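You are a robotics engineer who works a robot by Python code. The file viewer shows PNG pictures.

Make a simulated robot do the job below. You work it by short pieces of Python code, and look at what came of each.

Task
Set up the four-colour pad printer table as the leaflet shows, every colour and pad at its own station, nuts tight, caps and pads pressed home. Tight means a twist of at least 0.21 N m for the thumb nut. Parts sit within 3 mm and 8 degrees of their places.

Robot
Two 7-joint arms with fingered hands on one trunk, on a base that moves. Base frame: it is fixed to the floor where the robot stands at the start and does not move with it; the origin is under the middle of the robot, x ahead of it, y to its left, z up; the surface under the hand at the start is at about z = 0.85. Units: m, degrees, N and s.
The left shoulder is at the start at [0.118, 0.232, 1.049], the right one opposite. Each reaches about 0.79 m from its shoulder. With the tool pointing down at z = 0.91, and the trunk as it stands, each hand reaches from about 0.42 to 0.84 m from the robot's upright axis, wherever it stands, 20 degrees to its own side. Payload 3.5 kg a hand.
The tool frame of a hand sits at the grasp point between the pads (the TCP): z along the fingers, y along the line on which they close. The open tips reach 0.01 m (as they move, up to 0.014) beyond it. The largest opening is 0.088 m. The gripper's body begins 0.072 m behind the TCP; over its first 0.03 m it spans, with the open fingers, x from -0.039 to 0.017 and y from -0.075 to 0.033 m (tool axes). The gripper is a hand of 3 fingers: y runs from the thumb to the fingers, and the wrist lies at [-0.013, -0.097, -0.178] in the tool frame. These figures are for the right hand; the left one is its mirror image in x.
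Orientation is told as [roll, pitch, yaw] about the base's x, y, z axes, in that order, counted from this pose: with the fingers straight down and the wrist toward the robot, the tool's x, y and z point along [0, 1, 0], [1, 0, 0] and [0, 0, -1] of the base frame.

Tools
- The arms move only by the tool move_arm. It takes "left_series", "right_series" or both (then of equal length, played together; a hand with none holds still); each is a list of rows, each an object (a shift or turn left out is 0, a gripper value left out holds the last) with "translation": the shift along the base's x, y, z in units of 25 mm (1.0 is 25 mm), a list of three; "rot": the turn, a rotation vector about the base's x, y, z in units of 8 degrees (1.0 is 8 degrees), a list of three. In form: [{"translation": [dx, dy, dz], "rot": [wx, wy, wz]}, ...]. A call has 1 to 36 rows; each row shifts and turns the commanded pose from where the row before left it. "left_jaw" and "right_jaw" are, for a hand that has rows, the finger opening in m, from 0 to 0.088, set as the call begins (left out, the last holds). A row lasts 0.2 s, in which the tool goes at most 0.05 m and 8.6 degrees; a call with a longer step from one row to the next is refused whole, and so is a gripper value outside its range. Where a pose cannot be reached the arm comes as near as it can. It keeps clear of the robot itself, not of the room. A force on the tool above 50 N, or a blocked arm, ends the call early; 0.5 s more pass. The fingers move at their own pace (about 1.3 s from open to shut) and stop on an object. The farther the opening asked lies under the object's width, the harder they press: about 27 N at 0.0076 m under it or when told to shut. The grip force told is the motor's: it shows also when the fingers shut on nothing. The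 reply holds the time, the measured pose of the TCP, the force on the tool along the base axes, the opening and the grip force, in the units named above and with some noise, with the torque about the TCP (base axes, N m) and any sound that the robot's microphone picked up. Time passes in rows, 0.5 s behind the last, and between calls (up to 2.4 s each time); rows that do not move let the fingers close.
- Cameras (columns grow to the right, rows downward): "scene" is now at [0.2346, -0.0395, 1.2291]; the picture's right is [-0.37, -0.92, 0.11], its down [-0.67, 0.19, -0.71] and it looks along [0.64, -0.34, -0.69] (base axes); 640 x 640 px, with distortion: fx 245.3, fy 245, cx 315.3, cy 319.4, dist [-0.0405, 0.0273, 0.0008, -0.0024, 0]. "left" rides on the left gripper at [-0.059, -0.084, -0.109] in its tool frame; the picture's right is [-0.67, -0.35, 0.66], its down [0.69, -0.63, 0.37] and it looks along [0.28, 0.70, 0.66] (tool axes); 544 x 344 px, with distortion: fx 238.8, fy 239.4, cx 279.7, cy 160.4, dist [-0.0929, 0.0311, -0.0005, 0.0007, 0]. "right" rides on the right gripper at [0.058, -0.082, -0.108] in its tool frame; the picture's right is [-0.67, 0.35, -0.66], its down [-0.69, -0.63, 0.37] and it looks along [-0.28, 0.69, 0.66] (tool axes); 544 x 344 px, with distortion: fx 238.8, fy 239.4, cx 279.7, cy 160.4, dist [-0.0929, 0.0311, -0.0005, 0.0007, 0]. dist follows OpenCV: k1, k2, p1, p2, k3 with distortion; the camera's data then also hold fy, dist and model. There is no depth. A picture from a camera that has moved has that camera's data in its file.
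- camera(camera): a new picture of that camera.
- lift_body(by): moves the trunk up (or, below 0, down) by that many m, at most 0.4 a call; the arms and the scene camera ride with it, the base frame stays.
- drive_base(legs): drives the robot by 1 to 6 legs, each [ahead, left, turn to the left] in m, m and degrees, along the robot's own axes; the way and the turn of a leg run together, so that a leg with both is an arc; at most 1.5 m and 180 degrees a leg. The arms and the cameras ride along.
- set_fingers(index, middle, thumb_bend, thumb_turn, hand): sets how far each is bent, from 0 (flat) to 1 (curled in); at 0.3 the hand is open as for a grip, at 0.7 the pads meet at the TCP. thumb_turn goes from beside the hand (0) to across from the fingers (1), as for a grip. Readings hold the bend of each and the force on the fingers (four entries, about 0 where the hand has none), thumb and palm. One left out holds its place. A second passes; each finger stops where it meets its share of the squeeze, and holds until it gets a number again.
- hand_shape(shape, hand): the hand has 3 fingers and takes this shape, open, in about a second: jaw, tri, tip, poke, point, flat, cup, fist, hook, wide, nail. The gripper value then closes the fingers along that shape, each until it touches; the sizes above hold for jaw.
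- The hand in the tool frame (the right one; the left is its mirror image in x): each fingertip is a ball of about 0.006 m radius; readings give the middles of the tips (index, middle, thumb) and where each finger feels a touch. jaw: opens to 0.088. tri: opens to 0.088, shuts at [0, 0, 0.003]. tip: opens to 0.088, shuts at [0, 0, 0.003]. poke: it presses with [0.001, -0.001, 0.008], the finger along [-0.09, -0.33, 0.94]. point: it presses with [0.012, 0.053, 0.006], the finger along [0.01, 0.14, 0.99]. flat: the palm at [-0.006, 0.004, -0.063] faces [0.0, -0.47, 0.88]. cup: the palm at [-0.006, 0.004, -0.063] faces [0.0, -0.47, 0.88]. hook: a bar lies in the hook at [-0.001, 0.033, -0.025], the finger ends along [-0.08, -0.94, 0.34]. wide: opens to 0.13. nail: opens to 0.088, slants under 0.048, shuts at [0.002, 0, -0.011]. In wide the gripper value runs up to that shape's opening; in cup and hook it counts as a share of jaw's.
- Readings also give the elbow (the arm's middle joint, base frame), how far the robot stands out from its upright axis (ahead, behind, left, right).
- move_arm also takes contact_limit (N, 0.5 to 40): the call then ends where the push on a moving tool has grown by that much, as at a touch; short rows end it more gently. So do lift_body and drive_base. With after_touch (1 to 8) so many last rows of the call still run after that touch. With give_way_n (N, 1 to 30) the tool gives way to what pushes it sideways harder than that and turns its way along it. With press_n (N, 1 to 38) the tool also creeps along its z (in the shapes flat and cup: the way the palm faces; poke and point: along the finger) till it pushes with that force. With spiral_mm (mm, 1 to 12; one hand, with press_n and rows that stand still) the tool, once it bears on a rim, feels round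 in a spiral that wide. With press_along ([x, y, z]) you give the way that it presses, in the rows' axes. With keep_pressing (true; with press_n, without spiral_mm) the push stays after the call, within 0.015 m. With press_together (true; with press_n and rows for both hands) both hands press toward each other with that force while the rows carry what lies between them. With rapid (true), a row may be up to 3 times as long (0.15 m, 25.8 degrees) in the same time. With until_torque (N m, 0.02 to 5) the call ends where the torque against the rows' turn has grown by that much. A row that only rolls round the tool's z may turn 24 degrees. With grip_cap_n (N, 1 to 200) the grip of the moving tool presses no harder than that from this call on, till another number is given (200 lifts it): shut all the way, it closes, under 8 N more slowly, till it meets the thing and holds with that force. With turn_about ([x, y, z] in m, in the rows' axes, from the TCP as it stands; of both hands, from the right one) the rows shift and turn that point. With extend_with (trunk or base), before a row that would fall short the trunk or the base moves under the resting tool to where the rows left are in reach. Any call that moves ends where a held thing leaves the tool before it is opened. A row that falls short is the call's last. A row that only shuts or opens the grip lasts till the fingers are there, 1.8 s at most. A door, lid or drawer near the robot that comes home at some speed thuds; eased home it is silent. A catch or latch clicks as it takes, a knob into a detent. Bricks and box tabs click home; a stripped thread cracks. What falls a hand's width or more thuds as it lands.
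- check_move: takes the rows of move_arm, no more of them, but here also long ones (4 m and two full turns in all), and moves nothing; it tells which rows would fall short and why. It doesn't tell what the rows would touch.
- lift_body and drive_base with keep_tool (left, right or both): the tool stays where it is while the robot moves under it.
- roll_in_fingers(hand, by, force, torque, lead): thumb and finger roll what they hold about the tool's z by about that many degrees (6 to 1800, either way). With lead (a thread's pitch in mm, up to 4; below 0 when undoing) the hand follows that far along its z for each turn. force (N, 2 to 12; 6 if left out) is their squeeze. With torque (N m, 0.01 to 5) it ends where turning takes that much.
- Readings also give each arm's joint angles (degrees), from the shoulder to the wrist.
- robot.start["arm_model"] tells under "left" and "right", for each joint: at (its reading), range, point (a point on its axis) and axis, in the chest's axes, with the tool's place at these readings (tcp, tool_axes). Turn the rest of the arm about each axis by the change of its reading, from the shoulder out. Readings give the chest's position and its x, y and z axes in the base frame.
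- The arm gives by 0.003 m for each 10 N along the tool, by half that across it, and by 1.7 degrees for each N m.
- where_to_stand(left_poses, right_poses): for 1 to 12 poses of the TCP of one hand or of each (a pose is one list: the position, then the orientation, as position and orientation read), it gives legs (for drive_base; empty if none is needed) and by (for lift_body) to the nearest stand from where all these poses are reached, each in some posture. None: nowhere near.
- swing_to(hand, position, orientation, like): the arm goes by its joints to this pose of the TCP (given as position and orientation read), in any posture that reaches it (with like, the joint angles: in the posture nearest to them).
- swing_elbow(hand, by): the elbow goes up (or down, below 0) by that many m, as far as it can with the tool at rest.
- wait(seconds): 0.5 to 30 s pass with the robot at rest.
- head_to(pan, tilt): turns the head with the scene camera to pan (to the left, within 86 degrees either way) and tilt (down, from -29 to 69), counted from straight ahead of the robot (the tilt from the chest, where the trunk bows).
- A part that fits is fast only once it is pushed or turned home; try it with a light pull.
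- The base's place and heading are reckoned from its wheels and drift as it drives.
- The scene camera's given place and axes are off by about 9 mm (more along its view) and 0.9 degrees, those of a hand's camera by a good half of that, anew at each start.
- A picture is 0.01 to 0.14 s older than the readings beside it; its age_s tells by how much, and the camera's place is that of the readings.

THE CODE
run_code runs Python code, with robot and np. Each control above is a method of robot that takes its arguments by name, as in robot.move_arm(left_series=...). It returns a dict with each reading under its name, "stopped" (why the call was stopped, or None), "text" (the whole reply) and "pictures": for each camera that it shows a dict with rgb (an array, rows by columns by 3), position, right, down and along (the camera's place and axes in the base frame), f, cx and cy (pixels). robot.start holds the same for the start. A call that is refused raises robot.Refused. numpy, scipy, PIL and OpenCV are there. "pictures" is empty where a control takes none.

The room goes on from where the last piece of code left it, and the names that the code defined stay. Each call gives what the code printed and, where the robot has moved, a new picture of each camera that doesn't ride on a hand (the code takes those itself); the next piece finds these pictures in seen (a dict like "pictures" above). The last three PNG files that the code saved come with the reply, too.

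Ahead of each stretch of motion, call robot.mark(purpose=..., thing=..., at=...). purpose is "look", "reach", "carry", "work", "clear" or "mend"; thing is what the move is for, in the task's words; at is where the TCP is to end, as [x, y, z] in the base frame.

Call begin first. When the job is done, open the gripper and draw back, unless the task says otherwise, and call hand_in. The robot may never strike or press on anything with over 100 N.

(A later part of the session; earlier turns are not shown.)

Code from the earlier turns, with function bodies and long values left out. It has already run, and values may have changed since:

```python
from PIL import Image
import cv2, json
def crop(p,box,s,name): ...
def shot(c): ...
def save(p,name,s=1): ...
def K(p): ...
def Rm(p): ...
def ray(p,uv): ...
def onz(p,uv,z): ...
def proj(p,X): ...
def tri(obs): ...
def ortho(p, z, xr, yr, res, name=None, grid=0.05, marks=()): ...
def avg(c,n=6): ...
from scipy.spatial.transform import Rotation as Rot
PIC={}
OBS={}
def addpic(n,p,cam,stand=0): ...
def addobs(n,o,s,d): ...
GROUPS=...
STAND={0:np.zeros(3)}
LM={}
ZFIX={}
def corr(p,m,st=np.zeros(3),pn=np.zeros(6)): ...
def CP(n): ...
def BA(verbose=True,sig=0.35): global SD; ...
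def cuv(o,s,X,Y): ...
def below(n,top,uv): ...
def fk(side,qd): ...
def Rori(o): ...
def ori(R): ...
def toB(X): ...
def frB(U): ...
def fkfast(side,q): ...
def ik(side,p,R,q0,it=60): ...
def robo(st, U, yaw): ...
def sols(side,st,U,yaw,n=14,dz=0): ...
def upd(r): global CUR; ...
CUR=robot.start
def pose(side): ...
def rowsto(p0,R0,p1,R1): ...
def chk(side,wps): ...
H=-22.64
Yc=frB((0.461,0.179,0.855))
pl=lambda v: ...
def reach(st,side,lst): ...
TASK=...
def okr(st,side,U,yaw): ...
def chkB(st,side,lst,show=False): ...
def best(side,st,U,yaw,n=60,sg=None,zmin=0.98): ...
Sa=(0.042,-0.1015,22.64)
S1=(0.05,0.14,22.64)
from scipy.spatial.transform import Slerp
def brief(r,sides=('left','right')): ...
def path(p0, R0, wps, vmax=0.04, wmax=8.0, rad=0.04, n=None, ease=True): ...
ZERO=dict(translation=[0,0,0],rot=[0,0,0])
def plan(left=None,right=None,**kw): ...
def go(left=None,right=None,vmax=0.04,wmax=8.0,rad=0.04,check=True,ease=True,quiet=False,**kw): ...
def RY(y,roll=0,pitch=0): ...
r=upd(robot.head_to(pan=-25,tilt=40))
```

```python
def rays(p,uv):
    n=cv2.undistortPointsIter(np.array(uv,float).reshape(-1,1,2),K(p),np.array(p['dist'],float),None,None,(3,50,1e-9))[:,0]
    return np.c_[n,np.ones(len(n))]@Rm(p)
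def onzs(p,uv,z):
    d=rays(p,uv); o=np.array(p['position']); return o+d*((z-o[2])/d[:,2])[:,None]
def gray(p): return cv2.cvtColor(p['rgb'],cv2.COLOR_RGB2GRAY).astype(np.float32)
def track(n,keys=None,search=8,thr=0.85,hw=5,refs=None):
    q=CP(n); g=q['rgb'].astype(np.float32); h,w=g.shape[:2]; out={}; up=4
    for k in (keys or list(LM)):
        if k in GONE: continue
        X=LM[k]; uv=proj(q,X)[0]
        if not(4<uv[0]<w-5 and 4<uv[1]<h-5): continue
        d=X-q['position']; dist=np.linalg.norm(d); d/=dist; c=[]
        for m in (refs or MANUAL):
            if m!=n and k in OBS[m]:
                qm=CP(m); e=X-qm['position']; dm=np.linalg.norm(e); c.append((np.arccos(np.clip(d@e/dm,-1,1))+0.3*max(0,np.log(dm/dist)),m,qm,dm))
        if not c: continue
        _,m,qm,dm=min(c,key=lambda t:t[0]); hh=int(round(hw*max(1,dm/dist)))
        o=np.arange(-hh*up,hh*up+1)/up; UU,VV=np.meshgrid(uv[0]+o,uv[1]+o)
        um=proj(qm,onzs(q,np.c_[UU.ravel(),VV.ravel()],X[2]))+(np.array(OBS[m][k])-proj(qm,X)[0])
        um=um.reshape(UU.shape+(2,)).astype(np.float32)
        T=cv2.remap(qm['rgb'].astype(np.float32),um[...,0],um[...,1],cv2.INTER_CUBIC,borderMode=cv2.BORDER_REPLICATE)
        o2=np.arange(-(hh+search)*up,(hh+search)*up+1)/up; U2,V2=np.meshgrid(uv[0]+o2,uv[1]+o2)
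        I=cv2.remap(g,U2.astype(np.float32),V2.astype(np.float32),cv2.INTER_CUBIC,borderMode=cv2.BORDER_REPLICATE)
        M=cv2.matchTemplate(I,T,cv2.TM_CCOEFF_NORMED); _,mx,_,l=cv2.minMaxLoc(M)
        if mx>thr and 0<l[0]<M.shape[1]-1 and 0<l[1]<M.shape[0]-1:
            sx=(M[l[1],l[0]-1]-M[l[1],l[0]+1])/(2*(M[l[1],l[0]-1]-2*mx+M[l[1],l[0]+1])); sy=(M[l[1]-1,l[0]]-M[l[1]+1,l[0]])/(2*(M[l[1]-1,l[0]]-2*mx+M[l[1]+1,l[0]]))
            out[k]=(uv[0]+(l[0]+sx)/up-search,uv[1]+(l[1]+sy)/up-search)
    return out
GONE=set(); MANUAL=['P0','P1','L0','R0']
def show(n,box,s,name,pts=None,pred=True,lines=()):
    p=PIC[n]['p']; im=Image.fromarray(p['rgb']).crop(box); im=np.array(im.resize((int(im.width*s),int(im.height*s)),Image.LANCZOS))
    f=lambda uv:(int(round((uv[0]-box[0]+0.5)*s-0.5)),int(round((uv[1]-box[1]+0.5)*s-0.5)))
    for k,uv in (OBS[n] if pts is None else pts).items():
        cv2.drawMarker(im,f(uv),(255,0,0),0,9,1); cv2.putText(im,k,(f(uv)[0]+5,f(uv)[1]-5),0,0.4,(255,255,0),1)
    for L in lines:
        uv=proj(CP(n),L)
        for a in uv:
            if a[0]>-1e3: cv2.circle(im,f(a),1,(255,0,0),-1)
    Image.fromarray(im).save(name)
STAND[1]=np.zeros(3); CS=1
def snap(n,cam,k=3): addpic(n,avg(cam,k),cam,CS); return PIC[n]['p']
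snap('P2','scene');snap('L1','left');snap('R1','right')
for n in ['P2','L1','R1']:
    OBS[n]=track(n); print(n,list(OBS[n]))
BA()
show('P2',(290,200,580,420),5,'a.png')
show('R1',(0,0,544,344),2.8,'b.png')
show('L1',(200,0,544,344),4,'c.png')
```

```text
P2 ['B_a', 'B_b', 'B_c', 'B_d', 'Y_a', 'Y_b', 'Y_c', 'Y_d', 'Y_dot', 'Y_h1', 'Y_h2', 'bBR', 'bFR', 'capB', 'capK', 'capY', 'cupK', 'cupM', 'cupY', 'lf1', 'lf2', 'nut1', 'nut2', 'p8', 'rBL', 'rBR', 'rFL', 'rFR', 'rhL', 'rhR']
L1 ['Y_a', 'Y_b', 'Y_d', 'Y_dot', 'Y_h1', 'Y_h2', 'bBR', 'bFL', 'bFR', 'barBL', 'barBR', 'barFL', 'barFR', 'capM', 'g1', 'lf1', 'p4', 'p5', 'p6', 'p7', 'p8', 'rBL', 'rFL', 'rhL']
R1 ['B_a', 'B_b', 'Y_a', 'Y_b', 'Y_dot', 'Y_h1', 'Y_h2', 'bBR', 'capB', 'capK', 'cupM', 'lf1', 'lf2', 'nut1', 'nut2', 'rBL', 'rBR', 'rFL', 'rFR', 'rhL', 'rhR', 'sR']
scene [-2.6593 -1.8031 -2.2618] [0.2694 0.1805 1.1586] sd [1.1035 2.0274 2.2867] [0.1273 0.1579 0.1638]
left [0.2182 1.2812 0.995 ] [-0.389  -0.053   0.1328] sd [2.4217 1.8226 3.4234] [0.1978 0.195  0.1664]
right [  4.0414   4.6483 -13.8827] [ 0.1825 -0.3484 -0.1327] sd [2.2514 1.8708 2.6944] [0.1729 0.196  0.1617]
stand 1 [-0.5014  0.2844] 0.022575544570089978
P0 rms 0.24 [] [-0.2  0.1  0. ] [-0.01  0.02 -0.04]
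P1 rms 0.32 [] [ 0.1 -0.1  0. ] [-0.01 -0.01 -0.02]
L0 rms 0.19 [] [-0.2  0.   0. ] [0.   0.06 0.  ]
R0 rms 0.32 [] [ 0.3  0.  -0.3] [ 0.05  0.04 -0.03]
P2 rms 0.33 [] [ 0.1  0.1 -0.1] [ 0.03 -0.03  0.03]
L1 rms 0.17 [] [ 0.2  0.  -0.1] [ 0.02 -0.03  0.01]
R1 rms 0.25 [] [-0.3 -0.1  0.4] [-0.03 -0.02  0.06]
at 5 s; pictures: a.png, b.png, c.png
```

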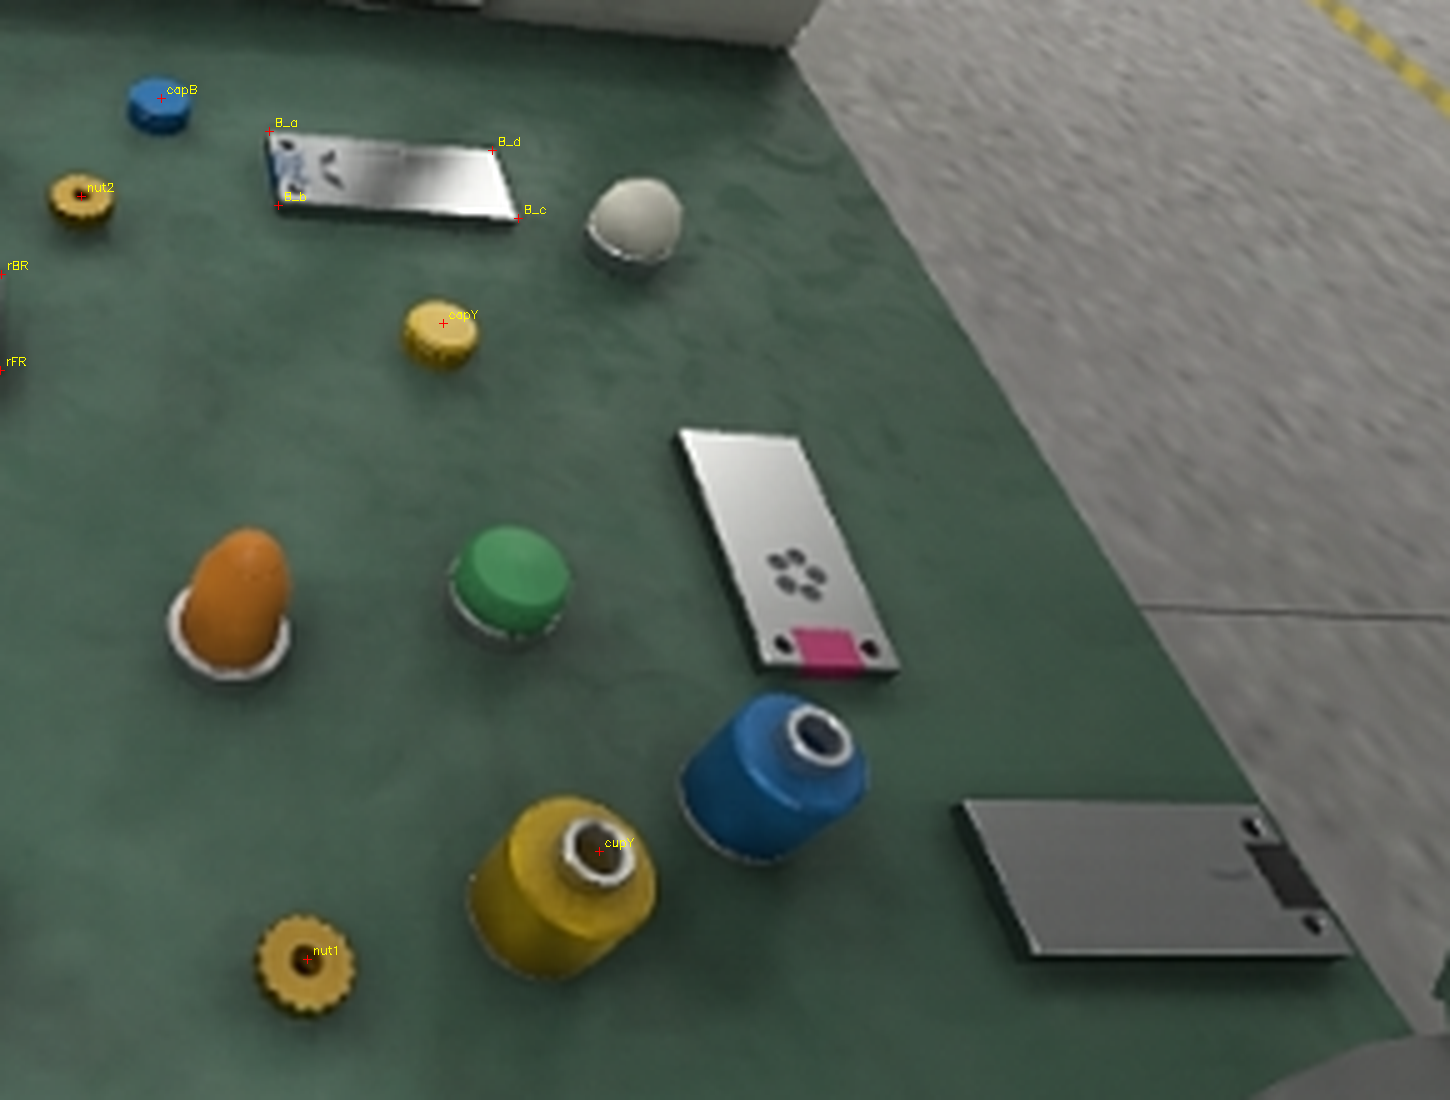

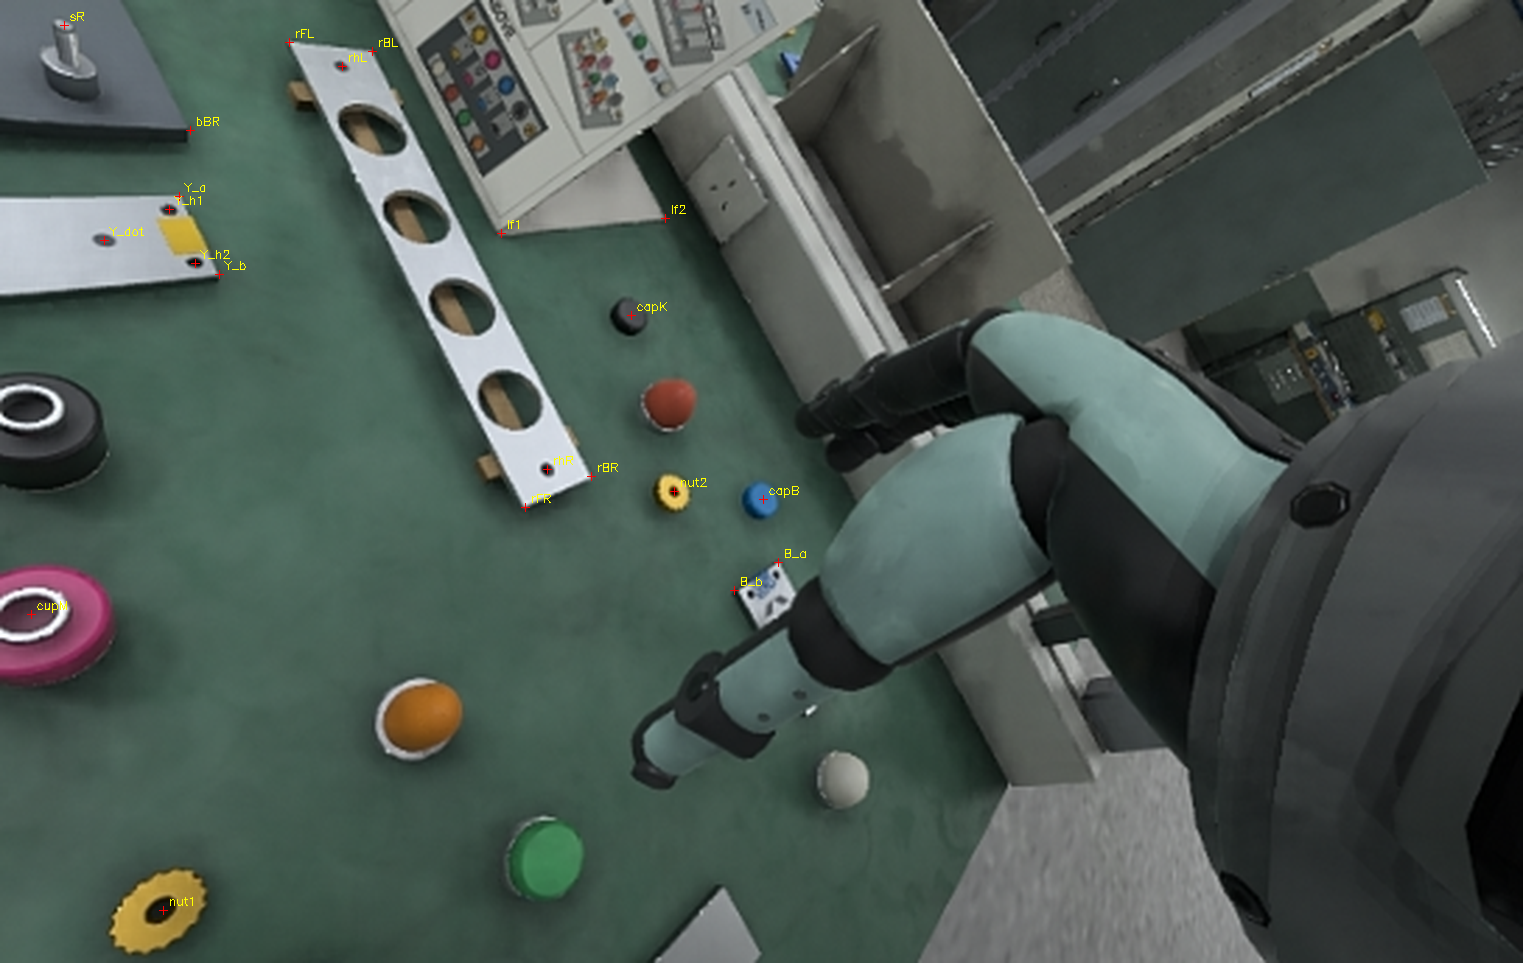

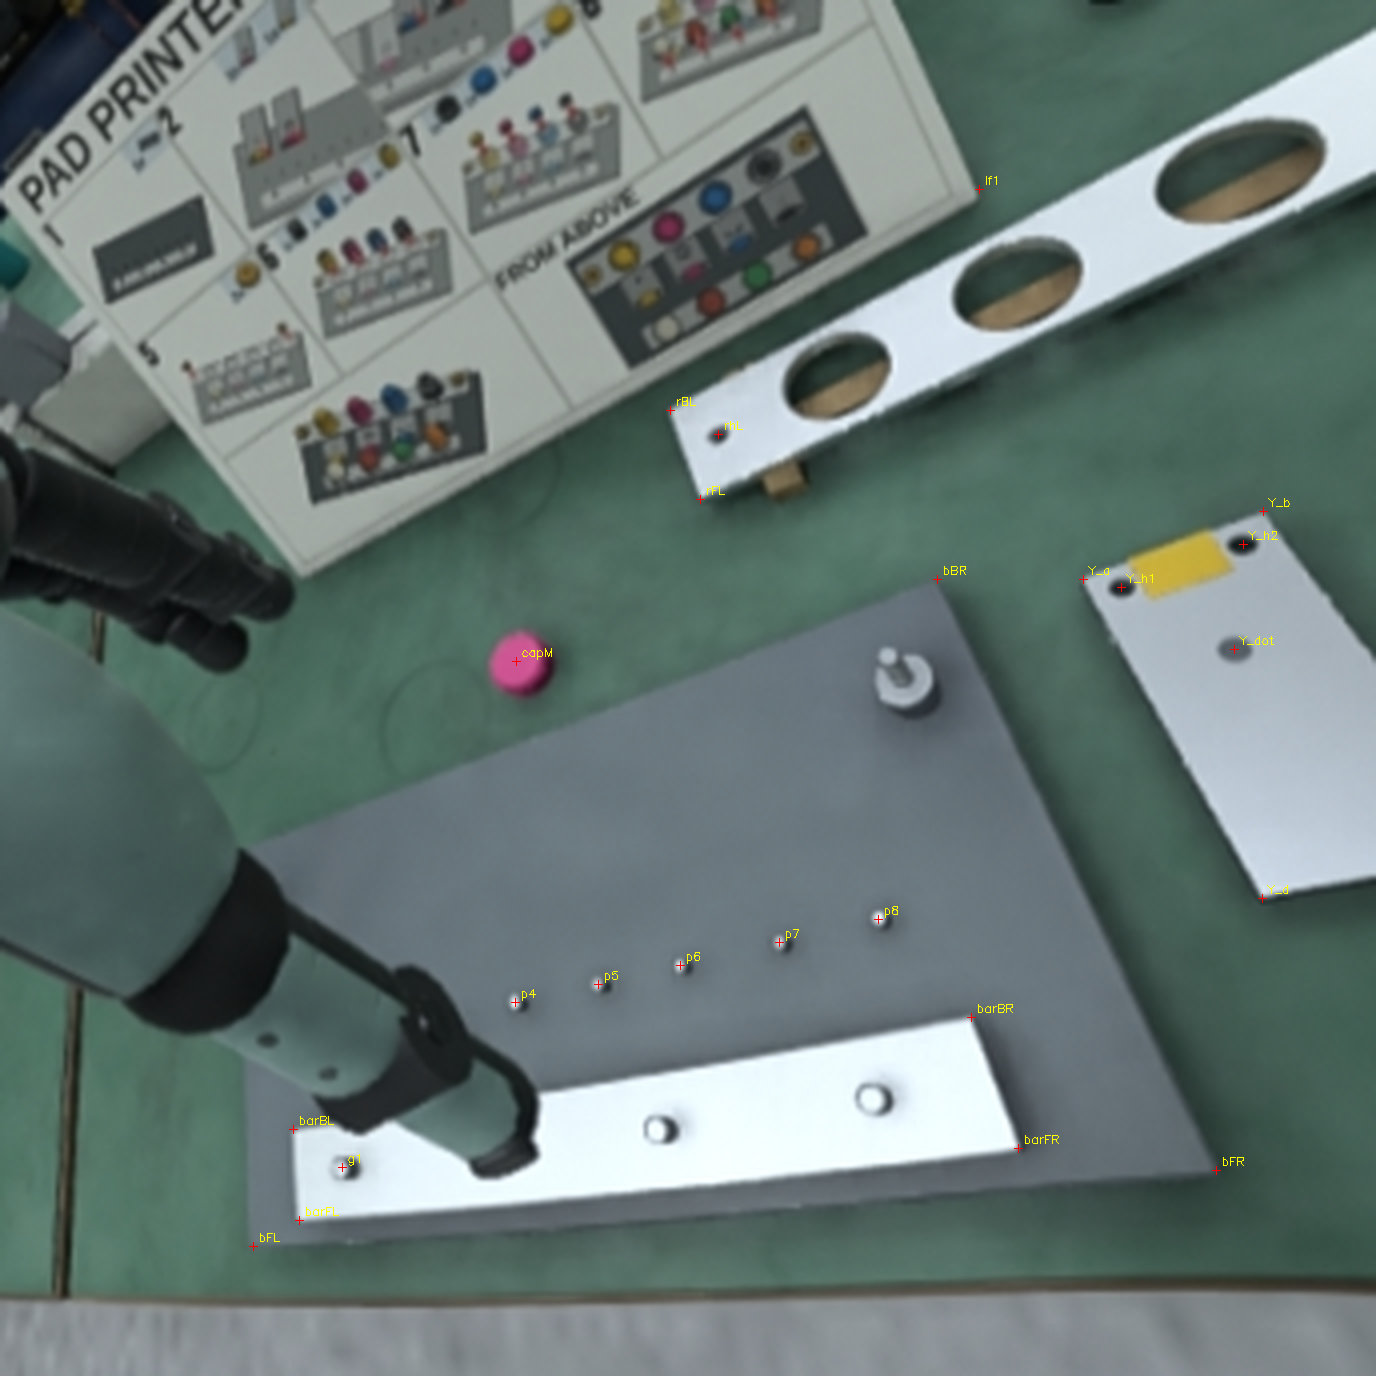

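```python
addobs('P2',(290,200),5,dict(M_a=(679,429),M_b=(798,437),M_c=(900,666),M_d=(763,662),M_h1=(784,644),M_h2=(871,649),K_a=(962,799),K_b=(1034,953),K_c=(1355,954),K_d=(1258,804),K_h1=(1254,827),K_h2=(1315,924),cupB=(820,735)))
addobs('P0',(420,270),6,dict(M_a=(308,382),M_b=(441,394),M_c=(626,660),M_d=(466,652),K_a=(745,818),K_b=(893,1018),cupB=(578,733)))
addobs('L1',(200,0),4,dict(sR=(887,656),g3=(658,1128),g4=(871,1098)))
addobs('R1',(0,0),2.8,dict(M_a=(723,887)))
for n in OBS: OBS[n].pop('lf1',None)
LM.pop('lf1',None)
MANUAL+=['P2']
GROUPS[5]+=['M_a','M_b','M_c','M_d','M_h1','M_h2','K_a','K_b','K_c','K_d','K_h1','K_h2']; GROUPS[7]+=['cupB']
BA()
for k in LM:
    if k[0] in 'YMKB': print(k,toB(LM[k]),(SD[k]*1000).round(1))
def chest():
    return np.array(CUR['chest axes']).T, np.array(CUR['chest position'])+np.array(CUR['chest axes']).T@[0.005,0,-0.001]
def simswing(side,q1,N=13):
    C,c=chest(); q0=np.array(CUR[side+'_joint angles'])
    cam=np.array([0.058,-0.082,-0.108])*([1,1,1] if side=='right' else [-1,1,1])
    for f in np.linspace(0,1,N):
        p,R,pts,_=fkfast(side,q0+(np.array(q1)-q0)*f); P=C@p+c
        print(round(f,2),'tcp',toB(P).round(3),'z-axis',toB(C@R[:,2]).round(2),'cam',toB(P+C@R@cam).round(3),'wrist',toB(C@pts[5]+c).round(3),'elb',toB(C@pts[3]+c).round(2))
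C,c=chest()
Mc=np.mean([LM['M_'+k] for k in 'abcd'],0); Mh=Mc.copy(); Mh[2]=0.95
for q0 in [[135,133,-128,109,150,-82,-50],[100,130,-100,109,150,-70,-60],[70,125,-80,109,150,-60,-70]]:
    q1,pts=ik('right',C.T@(Mh-c),C.T@RY(88),q0); print(q1, None if q1 is None else C@pts[3]+c)
q1,pts=ik('right',C.T@(Mh-c),C.T@RY(88),[135,133,-128,109,150,-82,-50])
simswing('right',q1)
```

```text
scene [-2.5525 -1.604  -2.0313] [0.2716 0.1821 1.1713] sd [1.1008 2.017  2.2675] [0.1241 0.1569 0.163 ]
left [0.3061 1.4497 1.1048] [-0.3691 -0.0441  0.1121] sd [2.4219 1.8281 3.4026] [0.1967 0.1908 0.1656]
right [  4.2133   4.8221 -13.4538] [ 0.1831 -0.3775 -0.1321] sd [2.253  1.8558 2.674 ] [0.1723 0.1914 0.1611]
stand 1 [-0.5317  0.352 ] 0.024726138808084504
P0 rms 0.25 [] [-0.2  0.1  0. ] [-0.01  0.02 -0.03]
P1 rms 0.32 [] [ 0.1 -0.1  0. ] [-0.01 -0.02 -0.01]
L0 rms 0.20 [] [-0.2 -0.  -0. ] [0.01 0.07 0.01]
R0 rms 0.33 [] [ 0.2  0.1 -0.2] [ 0.06  0.04 -0.03]
P2 rms 0.30 [] [ 0.1  0.1 -0.1] [ 0.04 -0.03  0.01]
L1 rms 0.17 [] [ 0.2  0.  -0. ] [ 0.02 -0.04  0.01]
R1 rms 0.26 [] [-0.3 -0.1  0.3] [-0.04 -0.02  0.07]
B_a [ 0.8123 -0.19    0.855 ] [6.2 6.7 6.2]
B_b [ 0.752 -0.188  0.855] [5.5 6.3 6.2]
B_c [ 0.7565 -0.3103  0.855 ] [5.2 7.7 6.2]
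B_d [ 0.8129 -0.3105  0.855 ] [5.8 8.1 6.2]
Y_a [0.519  0.2061 0.855 ] [4.5 1.9 6.2]
Y_b [0.5193 0.1505 0.855 ] [4.3 2.1 6.2]
Y_c [0.3989 0.1508 0.855 ] [3.1 1.6 6.2]
Y_d [0.3989 0.2071 0.8549] [3.3 1.6 6.2]
Y_dot [0.4761 0.1792 0.8551] [4.  1.8 6.2]
Y_h1 [0.5109 0.1971 0.855 ] [4.4 1.9 6.2]
Y_h2 [0.5105 0.1604 0.855 ] [4.3 2.  6.2]
K_a [ 0.4387 -0.4033  0.855 ] [2.5 7.  6.2]
K_b [ 0.3821 -0.4025  0.855 ] [2.4 6.6 6.2]
K_c [ 0.3813 -0.5235  0.855 ] [2.9 8.1 6.2]
K_d [ 0.4374 -0.524   0.855 ] [2.9 8.4 6.2]
K_h1 [ 0.4282 -0.5162  0.855 ] [2.8 8.2 6.2]
K_h2 [ 0.3918 -0.5157  0.855 ] [2.9 8.  6.2]
M_a [ 0.6153 -0.3505  0.855 ] [3.7 7.3 6.2]
M_b [ 0.6146 -0.4064  0.855 ] [3.6 8.  6.2]
M_c [ 0.4945 -0.4032  0.855 ] [2.7 7.3 6.2]
M_d [ 0.4946 -0.3456  0.855 ] [2.7 6.6 6.2]
M_h1 [ 0.5038 -0.3576  0.855 ] [2.8 6.8 6.2]
M_h2 [ 0.5025 -0.3941  0.855 ] [2.8 7.2 6.2]
[ 132.223   132.3162 -108.9664  109.1048  160.5682  -97.3254  -33.708 ] [ 0.055  -0.6367  1.0827]
None None
None None
0.0 tcp [ 0.51  -0.127  1.174] z-axis [-0.  0. -1.] cam [ 0.412 -0.105  1.282] wrist [ 0.425 -0.176  1.352] elb [ 0.45 -0.43  1.21]
0.08 tcp [ 0.486 -0.106  1.163] z-axis [-0.24  0.16 -0.96] cam [ 0.415 -0.113  1.292] wrist [ 0.449 -0.192  1.343] elb [ 0.44 -0.44  1.2 ]
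0.17 tcp [ 0.456 -0.082  1.176] z-axis [-0.5   0.37 -0.78] cam [ 0.425 -0.124  1.314] wrist [ 0.473 -0.21   1.332] elb [ 0.43 -0.46  1.19]
0.25 tcp [ 0.44  -0.063  1.22 ] z-axis [-0.69  0.58 -0.43] cam [ 0.452 -0.143  1.344] wrist [ 0.494 -0.231  1.32 ] elb [ 0.42 -0.47  1.18]
0.33 tcp [ 0.456 -0.061  1.285] z-axis [-0.69  0.72  0.05] cam [ 0.498 -0.176  1.367] wrist [ 0.514 -0.254  1.305] elb [ 0.41 -0.49  1.17]
0.42 tcp [ 0.514 -0.085  1.345] z-axis [-0.44  0.72  0.53] cam [ 0.559 -0.223  1.368] wrist [ 0.531 -0.279  1.289] elb [ 0.4  -0.5   1.16]
0.5 tcp [ 0.601 -0.137  1.37 ] z-axis [0.02 0.57 0.82] cam [ 0.617 -0.28   1.337] wrist [ 0.545 -0.305  1.271] elb [ 0.39 -0.52  1.15]
0.58 tcp [ 0.691 -0.209  1.341] z-axis [0.52 0.3  0.8 ] cam [ 0.654 -0.337  1.276] wrist [ 0.557 -0.333  1.251] elb [ 0.38 -0.53  1.14]
0.67 tcp [ 0.75  -0.283  1.259] z-axis [0.89 0.   0.46] cam [ 0.659 -0.383  1.201] wrist [ 0.566 -0.361  1.23 ] elb [ 0.36 -0.54  1.13]
0.75 tcp [ 0.759 -0.34   1.15 ] z-axis [ 0.98 -0.2  -0.06] cam [ 0.633 -0.413  1.131] wrist [ 0.571 -0.39   1.206] elb [ 0.35 -0.55  1.12]
0.83 tcp [ 0.717 -0.371  1.047] z-axis [ 0.79 -0.25 -0.57] cam [ 0.586 -0.43   1.083] wrist [ 0.572 -0.419  1.181] elb [ 0.33 -0.55  1.11]
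0.92 tcp [ 0.64  -0.379  0.978] z-axis [ 0.41 -0.16 -0.9 ] cam [ 0.536 -0.441  1.061] wrist [ 0.57  -0.447  1.155] elb [ 0.31 -0.56  1.09]
1.0 tcp [ 0.555 -0.376  0.95 ] z-axis [ 0. -0. -1.] cam [ 0.494 -0.456  1.058] wrist [ 0.564 -0.474  1.128] elb [ 0.3  -0.57  1.08]
at 5 s; pictures: none, as the robot has not moved
```

```python
def W2O(X):
    st=STAND[CS]; Z=Rot.from_euler('z',st[2]).as_matrix(); return Z.T@(np.array(X,float)-[st[0],st[1],0])
def O2W(X):
    st=STAND[CS]; Z=Rot.from_euler('z',st[2]).as_matrix(); return Z@np.array(X,float)+[st[0],st[1],0]
def RY(y,roll=0,pitch=0): return Rori([roll,pitch,y+H-np.degrees(STAND[CS][2])])
def PB(u,v,z): return W2O(frB((u,v,z)))
def mark(p,t,at): robot.mark(purpose=p,thing=t,at=[float(v) for v in at])
Yc=np.mean([LM['Y_'+k] for k in 'abcd'],0); T=W2O([Yc[0],Yc[1],0.925])
mark('reach','yellow plate',W2O([Yc[0],Yc[1],0.858]))
r=go(left=[(T+[0,0,0.04],RY(90)),(T,None)],left_jaw=0.072,rad=0.05)
if r:
    print(r['left_fingertips'])
    snap('L2','left'); snap('P3','scene')
    for n in ['L2','P3']: OBS[n]=track(n,search=12); print(n,list(OBS[n]))
    show('L2',(0,0,544,344),2.8,'a.png')
```

```text
t 7.9 stopped: None
L pos [0.4934, -0.0134, 0.9254] B [0.4605 0.1776 0.9254] ori [0.2, 0.1, 67.2] F [0.6, 0.4, -0.3] T [0.01, -0.04, 0.01] w 0.0737 grip 0.0
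   q [153.9, 34.6, -127.0, 107.3, 141.2, -93.3, 172.8] elbow [0.327, 0.1044, 1.275] ff [0.0, 0.1, 0.1, 0.1, 0.1, 0.1]
  >> left joints allow a turn about the tool's z of: [200.0, -20.0]
[[-0.0051, 0.0425, 0.0032], [0.009, 0.0421, 0.0029], [-0.0002, -0.0426, 0.0026]]
L2 ['Y_a', 'Y_b', 'Y_c', 'Y_dot', 'Y_h1', 'Y_h2', 'bBR', 'barBL', 'capM', 'rFL']
P3 ['B_a', 'B_b', 'B_c', 'B_d', 'Y_b', 'Y_c', 'Y_d', 'Y_dot', 'bBR', 'bFR', 'capB', 'capK', 'capY', 'cupK', 'cupM', 'cupY', 'lf2', 'nut1', 'nut2', 'rBR', 'rFR', 'rhR', 'K_a', 'K_b', 'K_c', 'K_d', 'K_h1', 'K_h2', 'M_a', 'M_b', 'M_c', 'M_d', 'M_h1', 'M_h2', 'cupB']
at 8 s; pictures: scene, a.png
```

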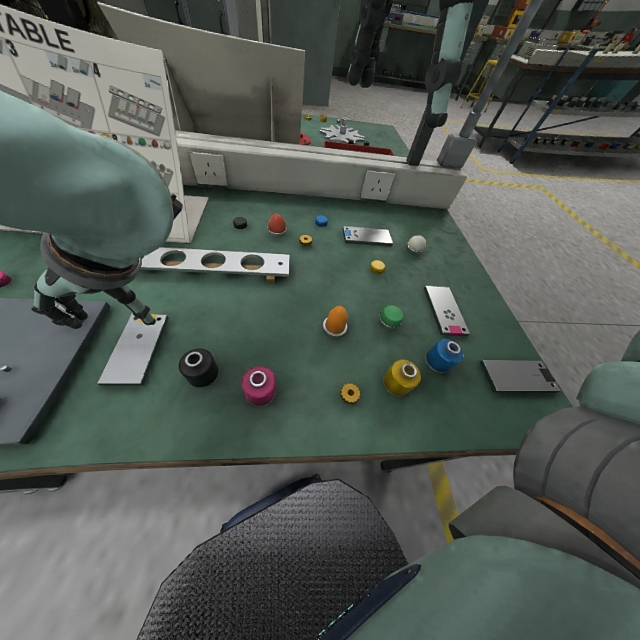

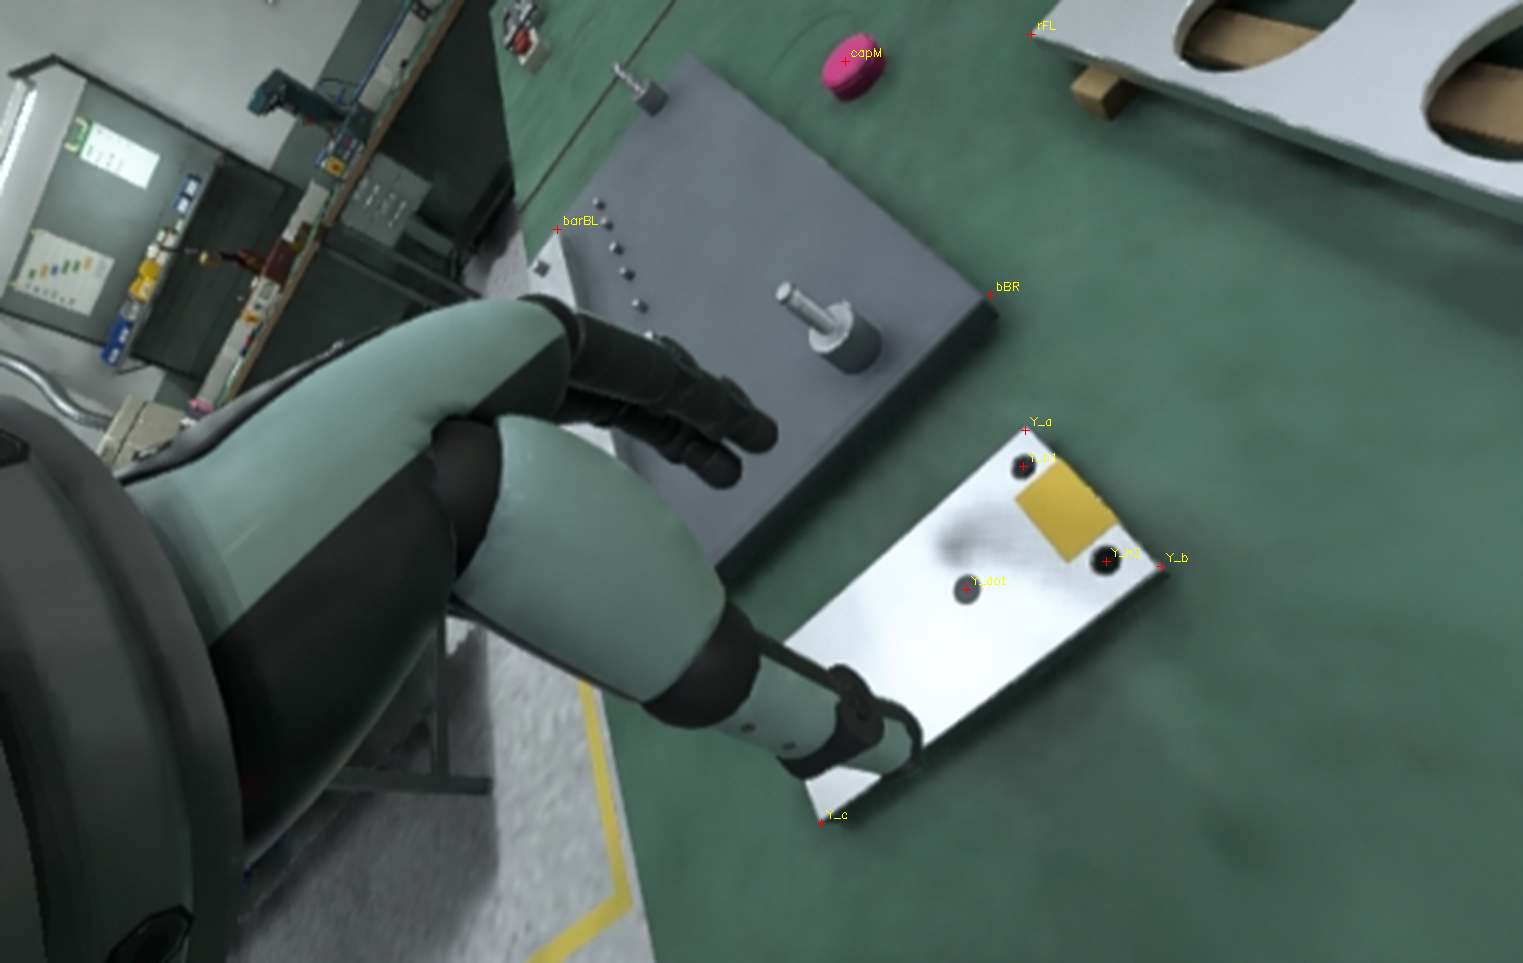

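```python
addobs('L2',(0,0),2.8,dict(sR=(785,292),sL=(616,67),p5=(637,302),p4=(624,271),p3=(614,246)))
OBS['L2'].pop('capM',None); del OBS['P3']
BA()
for k in LM:
    if k[0] in 'Yps': print(k,toB(LM[k]),(SD[k]*1000).round(1))
```

```text
scene [-2.5967 -1.6826 -3.6238] [0.2614 0.1759 1.1599] sd [0.8736 1.7663 1.683 ] [0.1104 0.1131 0.1219]
left [ 2.2599  1.4531 -2.1606] [-0.3874 -0.0272  0.0604] sd [1.6638 1.2261 1.517 ] [0.1356 0.1167 0.1217]
right [  2.6264   4.6755 -15.5886] [ 0.1836 -0.392  -0.1449] sd [1.6282 1.516  1.7597] [0.1374 0.1631 0.138 ]
stand 1 [-0.5697  1.5248] 0.03964345987740845
P0 rms 0.26 [] [-0.1  0.   0. ] [-0.01  0.02 -0.03]
P1 rms 0.32 [] [ 0.1 -0.1  0. ] [-0.01 -0.01 -0.01]
L0 rms 0.21 [] [-0.2 -0.  -0. ] [ 0.03  0.08 -0.01]
R0 rms 0.34 [] [ 0.2  0.1 -0.2] [ 0.06  0.04 -0.03]
P2 rms 0.30 [] [ 0.1  0.1 -0.1] [ 0.03 -0.03  0.  ]
L1 rms 0.19 [] [ 0.2  0.1 -0. ] [ 0.05 -0.04 -0.03]
R1 rms 0.26 [] [-0.3 -0.1  0.3] [-0.04 -0.03  0.07]
L2 rms 0.37 [] [ 0. -0.  0.] [-0.01 -0.06  0.06]
Y_a [0.5142 0.2044 0.8606] [0.9 1.  2.7]
Y_b [0.5149 0.1497 0.8605] [0.9 1.  2.7]
Y_c [0.3958 0.15   0.8605] [0.9 0.9 2.6]
Y_d [0.3958 0.2054 0.8605] [0.9 0.9 2.7]
Y_dot [0.472  0.1779 0.8606] [0.9 1.  2.6]
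Y_h1 [0.5065 0.1957 0.8605] [0.9 1.  2.7]
Y_h2 [0.5061 0.1592 0.8605] [0.9 1.  2.7]
p1 [0.4144 0.5734 0.8742] [1.3 1.2 2.6]
p2 [0.415  0.5383 0.8742] [1.2 1.1 2.6]
p3 [0.4145 0.4977 0.8742] [1.1 1.1 2.6]
p4 [0.4144 0.462  0.8742] [1.  1.  2.6]
p5 [0.4142 0.4221 0.8742] [0.9 0.9 2.6]
p6 [0.414  0.3858 0.8742] [0.9 0.9 2.6]
p7 [0.414  0.346  0.8742] [0.9 0.8 2.6]
p8 [0.4138 0.3102 0.8742] [0.8 0.8 2.6]
sL [0.4913 0.6101 0.9086] [1.5 1.3 2.6]
sR [0.4918 0.2721 0.9087] [0.8 0.9 2.6]
at 8 s; pictures: none, as the robot has not moved
```

```python
Yc=np.mean([LM['Y_'+k] for k in 'abcd'],0); T=W2O([Yc[0],Yc[1],0.876])
r=go(left=[(T+[0,0,0.02],RY(90)),(T,None)],vmax=0.025)
if r:
    r=go(left=[(T+[0,0,-0.024],None)],vmax=0.003,ease=False,contact_limit=2.5)
    print(r['left_fingertips'])
    snap('L3','left'); OBS['L3']=track('L3',search=12,refs=MANUAL+['L2'])
    show('L3',(0,0,544,344),2.8,'a.png')
```

```text
t 8.7 stopped: None
L pos [0.489, -0.0135, 0.8757] B [0.4565 0.1758 0.8757] ori [0.0, -0.2, 67.2] F [-0.4, -0.4, 0.0] T [-0.02, -0.02, 0.0] w 0.0737 grip 0.0
   q [153.1, 28.0, -133.0, 109.3, 136.4, -81.1, 172.8] elbow [0.3321, 0.0737, 1.2659] ff [0.0, 0.0, 0.0, 0.1, 0.0, 0.0]
  >> left joints allow a turn about the tool's z of: [110.0, -20.0]
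t 10.7 stopped: stopped in row 8 (left hand): the force on the tool changed by as much as was asked; the commanded pose now lies on the row's line, as far along as the tool got
L pos [0.4878, -0.0133, 0.8599] B [0.4553 0.1755 0.8599] ori [0.0, -0.2, 67.2] F [0.3, 0.1, 1.2] T [0.04, -0.02, 0.02] w 0.0737 grip 0.1
   q [151.8, 25.8, -134.4, 109.2, 134.7, -78.0, 173.3] elbow [0.3366, 0.0644, 1.256] ff [0.1, 1.0, 0.0, 0.1, 0.0, 0.1]
  >> left joints allow a turn about the tool's z of: [120.0, -20.0]
  >> stopped in row 8 (left hand): the force on the tool changed by as much as was asked; the commanded pose now lies on the row's line, as far along as the tool got
[[-0.0051, 0.0425, 0.0032], [0.009, 0.0421, 0.0029], [-0.0002, -0.0426, 0.0026]]
at 11 s; pictures: scene, a.png
```

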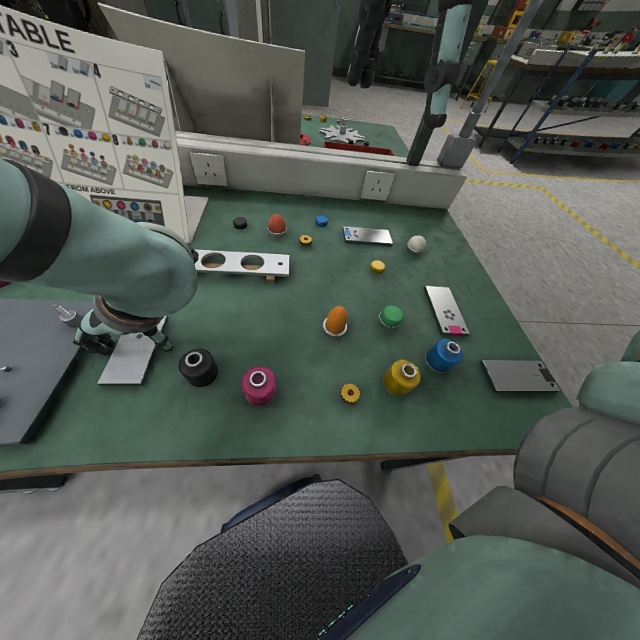

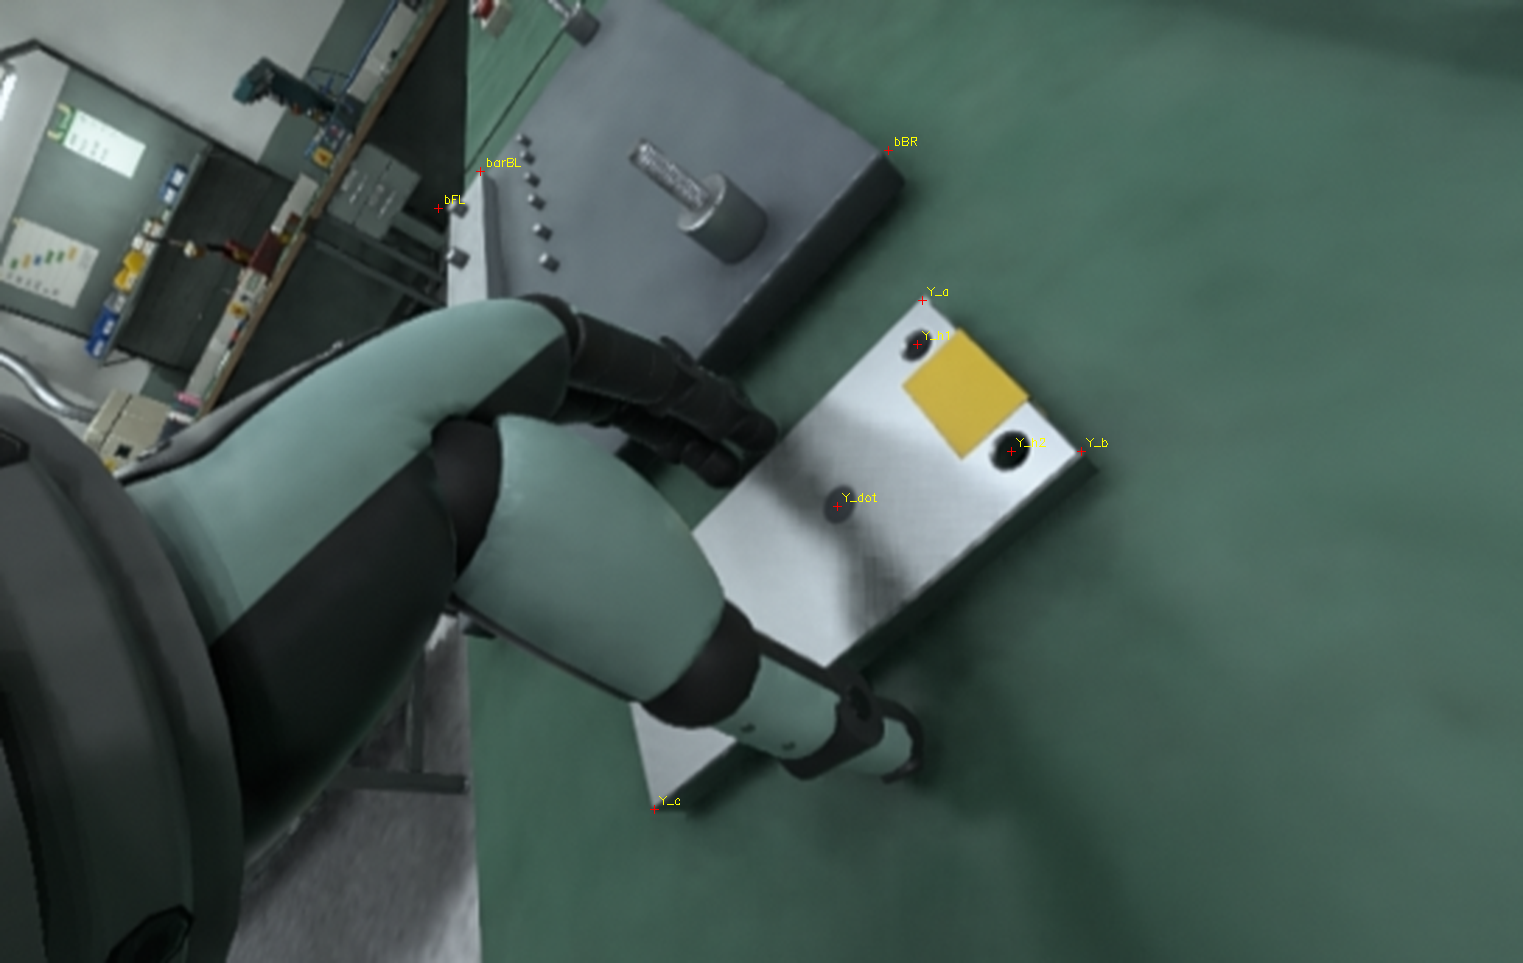

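```python
addobs('L3',(0,0),2.8,dict(sR=(637,150)))
OBS['L3'].pop('bFL',None)
ZFIX['Y_dot']=(0.859,0.0012)
BA()
print(toB(LM['Y_dot']),below('L3',LM['Y_b'],cuv((0,0),2.8,1099,470)),below('L3',LM['bBR'],cuv((0,0),2.8,906,183)),LM['bBR'])
def grip(side,w,n=1,**kw):
    r=upd(robot.move_arm(**{side+'_series':[ZERO]*n,side+'_jaw':w},**kw)); brief(r,[side]); print('   tips',r[side+'_fingertips']); return r
r=grip('left',0.045)
snap('L4','left'); save(PIC['L4']['p'],'a.png',2.8)
```

```text
scene [-2.7642 -1.1734 -2.8849] [0.2682 0.1648 1.1231] sd [0.8395 1.1102 1.1307] [0.108  0.1122 0.121 ]
left [ 2.3007  2.2232 -1.1258] [-0.4271  0.0105 -0.0145] sd [0.9809 0.8104 0.9075] [0.127  0.107  0.1169]
right [  2.1389   4.7847 -14.9395] [ 0.2068 -0.3787 -0.1793] sd [1.409  1.1544 1.3291] [0.137  0.1579 0.1368]
stand 1 [-0.5492  1.285 ] 0.04829714080102732
P0 rms 0.28 [] [-0.2  0.1  0.1] [-0.01  0.02 -0.02]
P1 rms 0.33 [] [ 0.2 -0.1 -0. ] [-0.02 -0.   -0.01]
L0 rms 0.23 [] [-0.2 -0.  -0. ] [ 0.03  0.06 -0.02]
R0 rms 0.35 [] [ 0.2  0.1 -0.3] [ 0.06  0.04 -0.02]
P2 rms 0.31 [] [ 0.1  0.1 -0.1] [ 0.03 -0.04 -0.  ]
L1 rms 0.21 [] [0.2 0.  0. ] [ 0.05 -0.07 -0.05]
R1 rms 0.27 [] [-0.3 -0.1  0.3] [-0.04 -0.03  0.07]
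L2 rms 0.33 [] [ 0.8 -0.2 -0. ] [-0.02 -0.13  0.01]
L3 rms 0.39 [] [-0.8  0.1 -0. ] [-0.04  0.07  0.09]
[0.4721 0.1782 0.8594] (np.float64(0.0096), np.float64(0.10436264194862535)) (np.float64(0.0115), np.float64(2.1622652640348754)) [0.5899 0.0229 0.8643]
t 11.4 stopped: None
L pos [0.4871, -0.0135, 0.8604] B [0.4548 0.175  0.8604] ori [0.0, -0.2, 67.2] F [1.8, 0.4, 1.6] T [0.03, 0.01, -0.03] w 0.0569 grip 18.9
   q [151.9, 25.9, -134.4, 109.4, 134.7, -78.0, 173.4] elbow [0.3354, 0.0662, 1.2576] ff [0.8, 3.1, 0.0, 0.0, 0.8, 0.0]
  >> left joints allow a turn about the tool's z of: [120.0, -20.0]
   tips [[-0.0055, 0.0327, 0.0023], [0.0092, 0.032, 0.003], [0.0, -0.0339, 0.0032]]
at 11 s; pictures: scene, a.png
```

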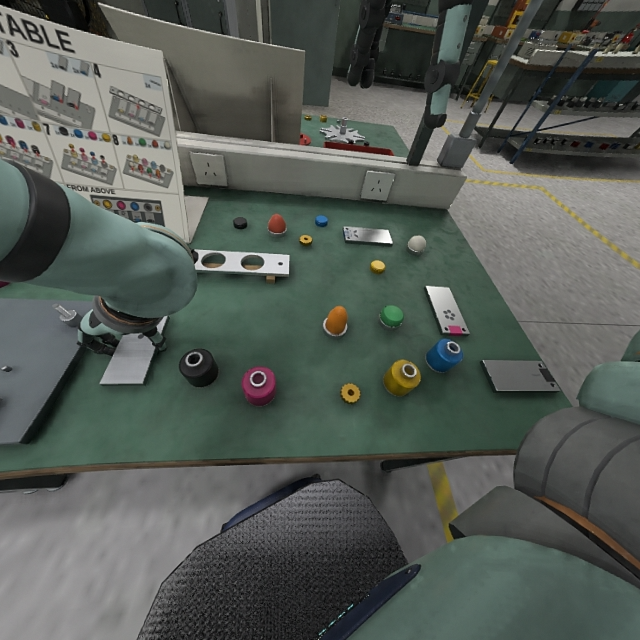

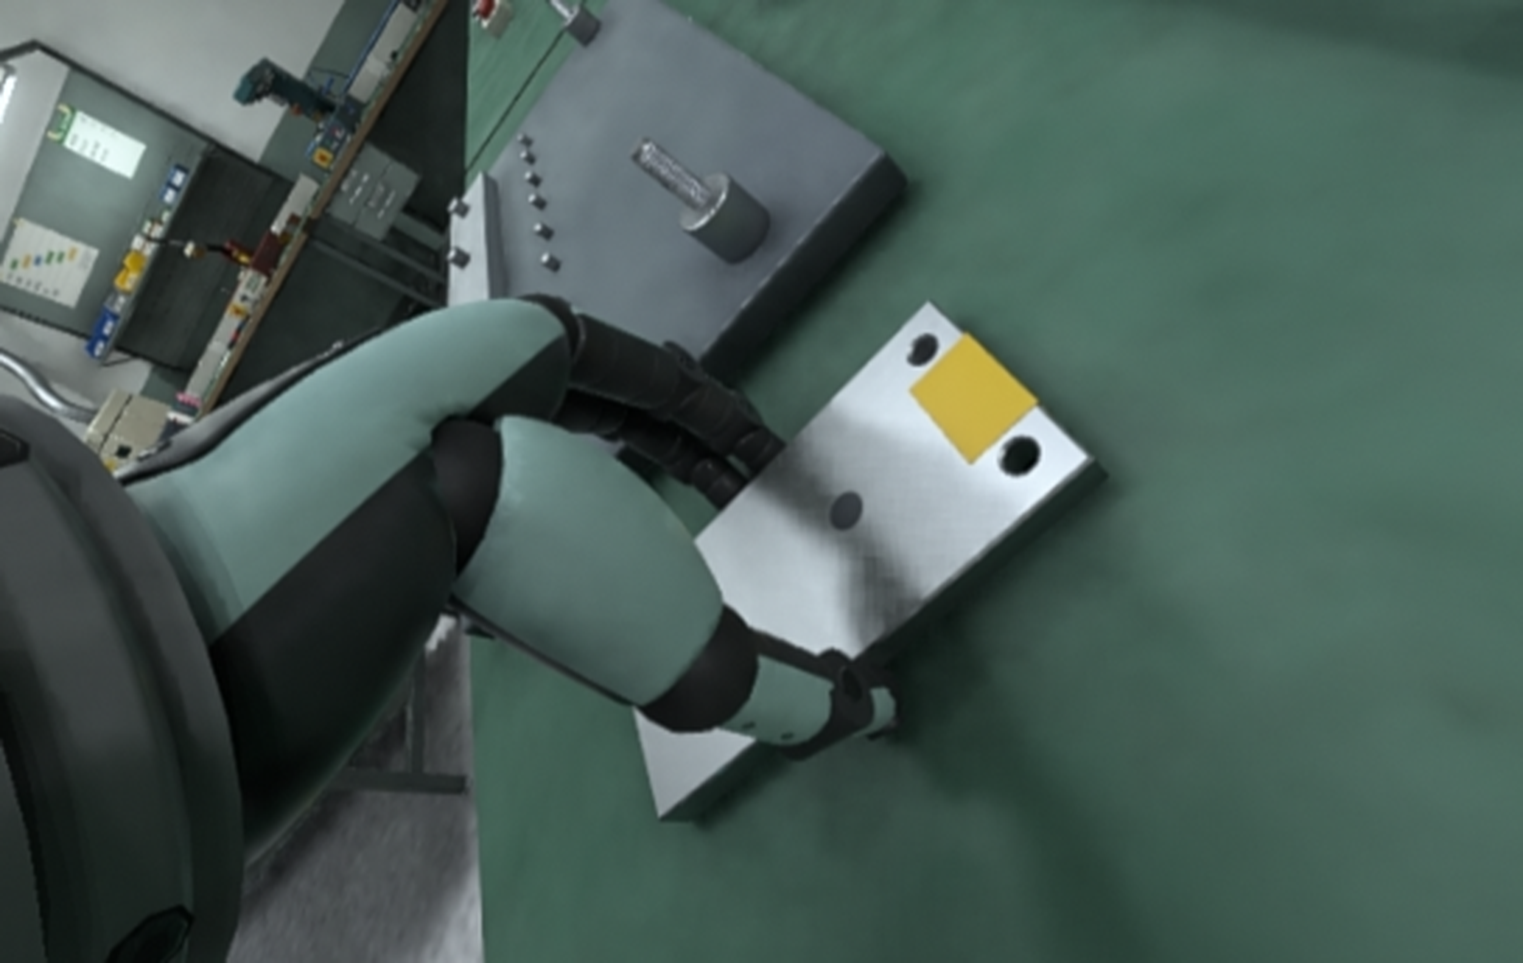

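```python
ZFIX['Y_dot']=(0.860,0.0007)
GONE|={k for k in LM if k.startswith('Y_')}
p,R=pose('left')
T=PB(0.46,0.31,0.965)
mark('carry','yellow plate',T)
a=plan(left=[(p+[0,0,0.05],None),((p+T)/2*[1,1,0]+[0,0,0.965],RY(10)),(T,RY(-90))],rad=0.025,wmax=7.5)
print(len(a['left_series']),robot.check_move(**a)['text'])
rows=[ZERO]+path(p,R,[(p+[0,0,0.03],None)],vmax=0.01)
r=upd(robot.move_arm(left_series=rows,left_jaw=0.04)); brief(r,['left']); print(r['left_fingertips'])
snap('L5','left'); save(PIC['L5']['p'],'a.png',2.8)
```

```text
27 every row is in reach
left fingertips at the last pose, as now bent (base frame): [[0.528, 0.079, 0.961], [0.541, 0.074, 0.961], [0.558, 0.138, 0.962]]
t 12.7 stopped: None
L pos [0.487, -0.0139, 0.8891] B [0.4548 0.1746 0.8891] ori [0.0, -0.1, 67.1] F [-1.3, 0.1, -5.7] T [0.01, -0.02, -0.02] w 0.0457 grip 21.3
   q [155.5, 28.2, -133.7, 109.6, 138.4, -80.9, 170.8] elbow [0.3199, 0.0754, 1.2728] ff [14.4, 7.0, 0.1, 0.1, 21.4, 0.1]
  >> left joints allow a turn about the tool's z of: [110.0, -20.0]
[[-0.005, 0.0301, 0.0035], [0.0106, 0.0311, 0.0031], [0.0001, -0.0319, 0.0031]]
at 13 s; pictures: scene, a.png
```

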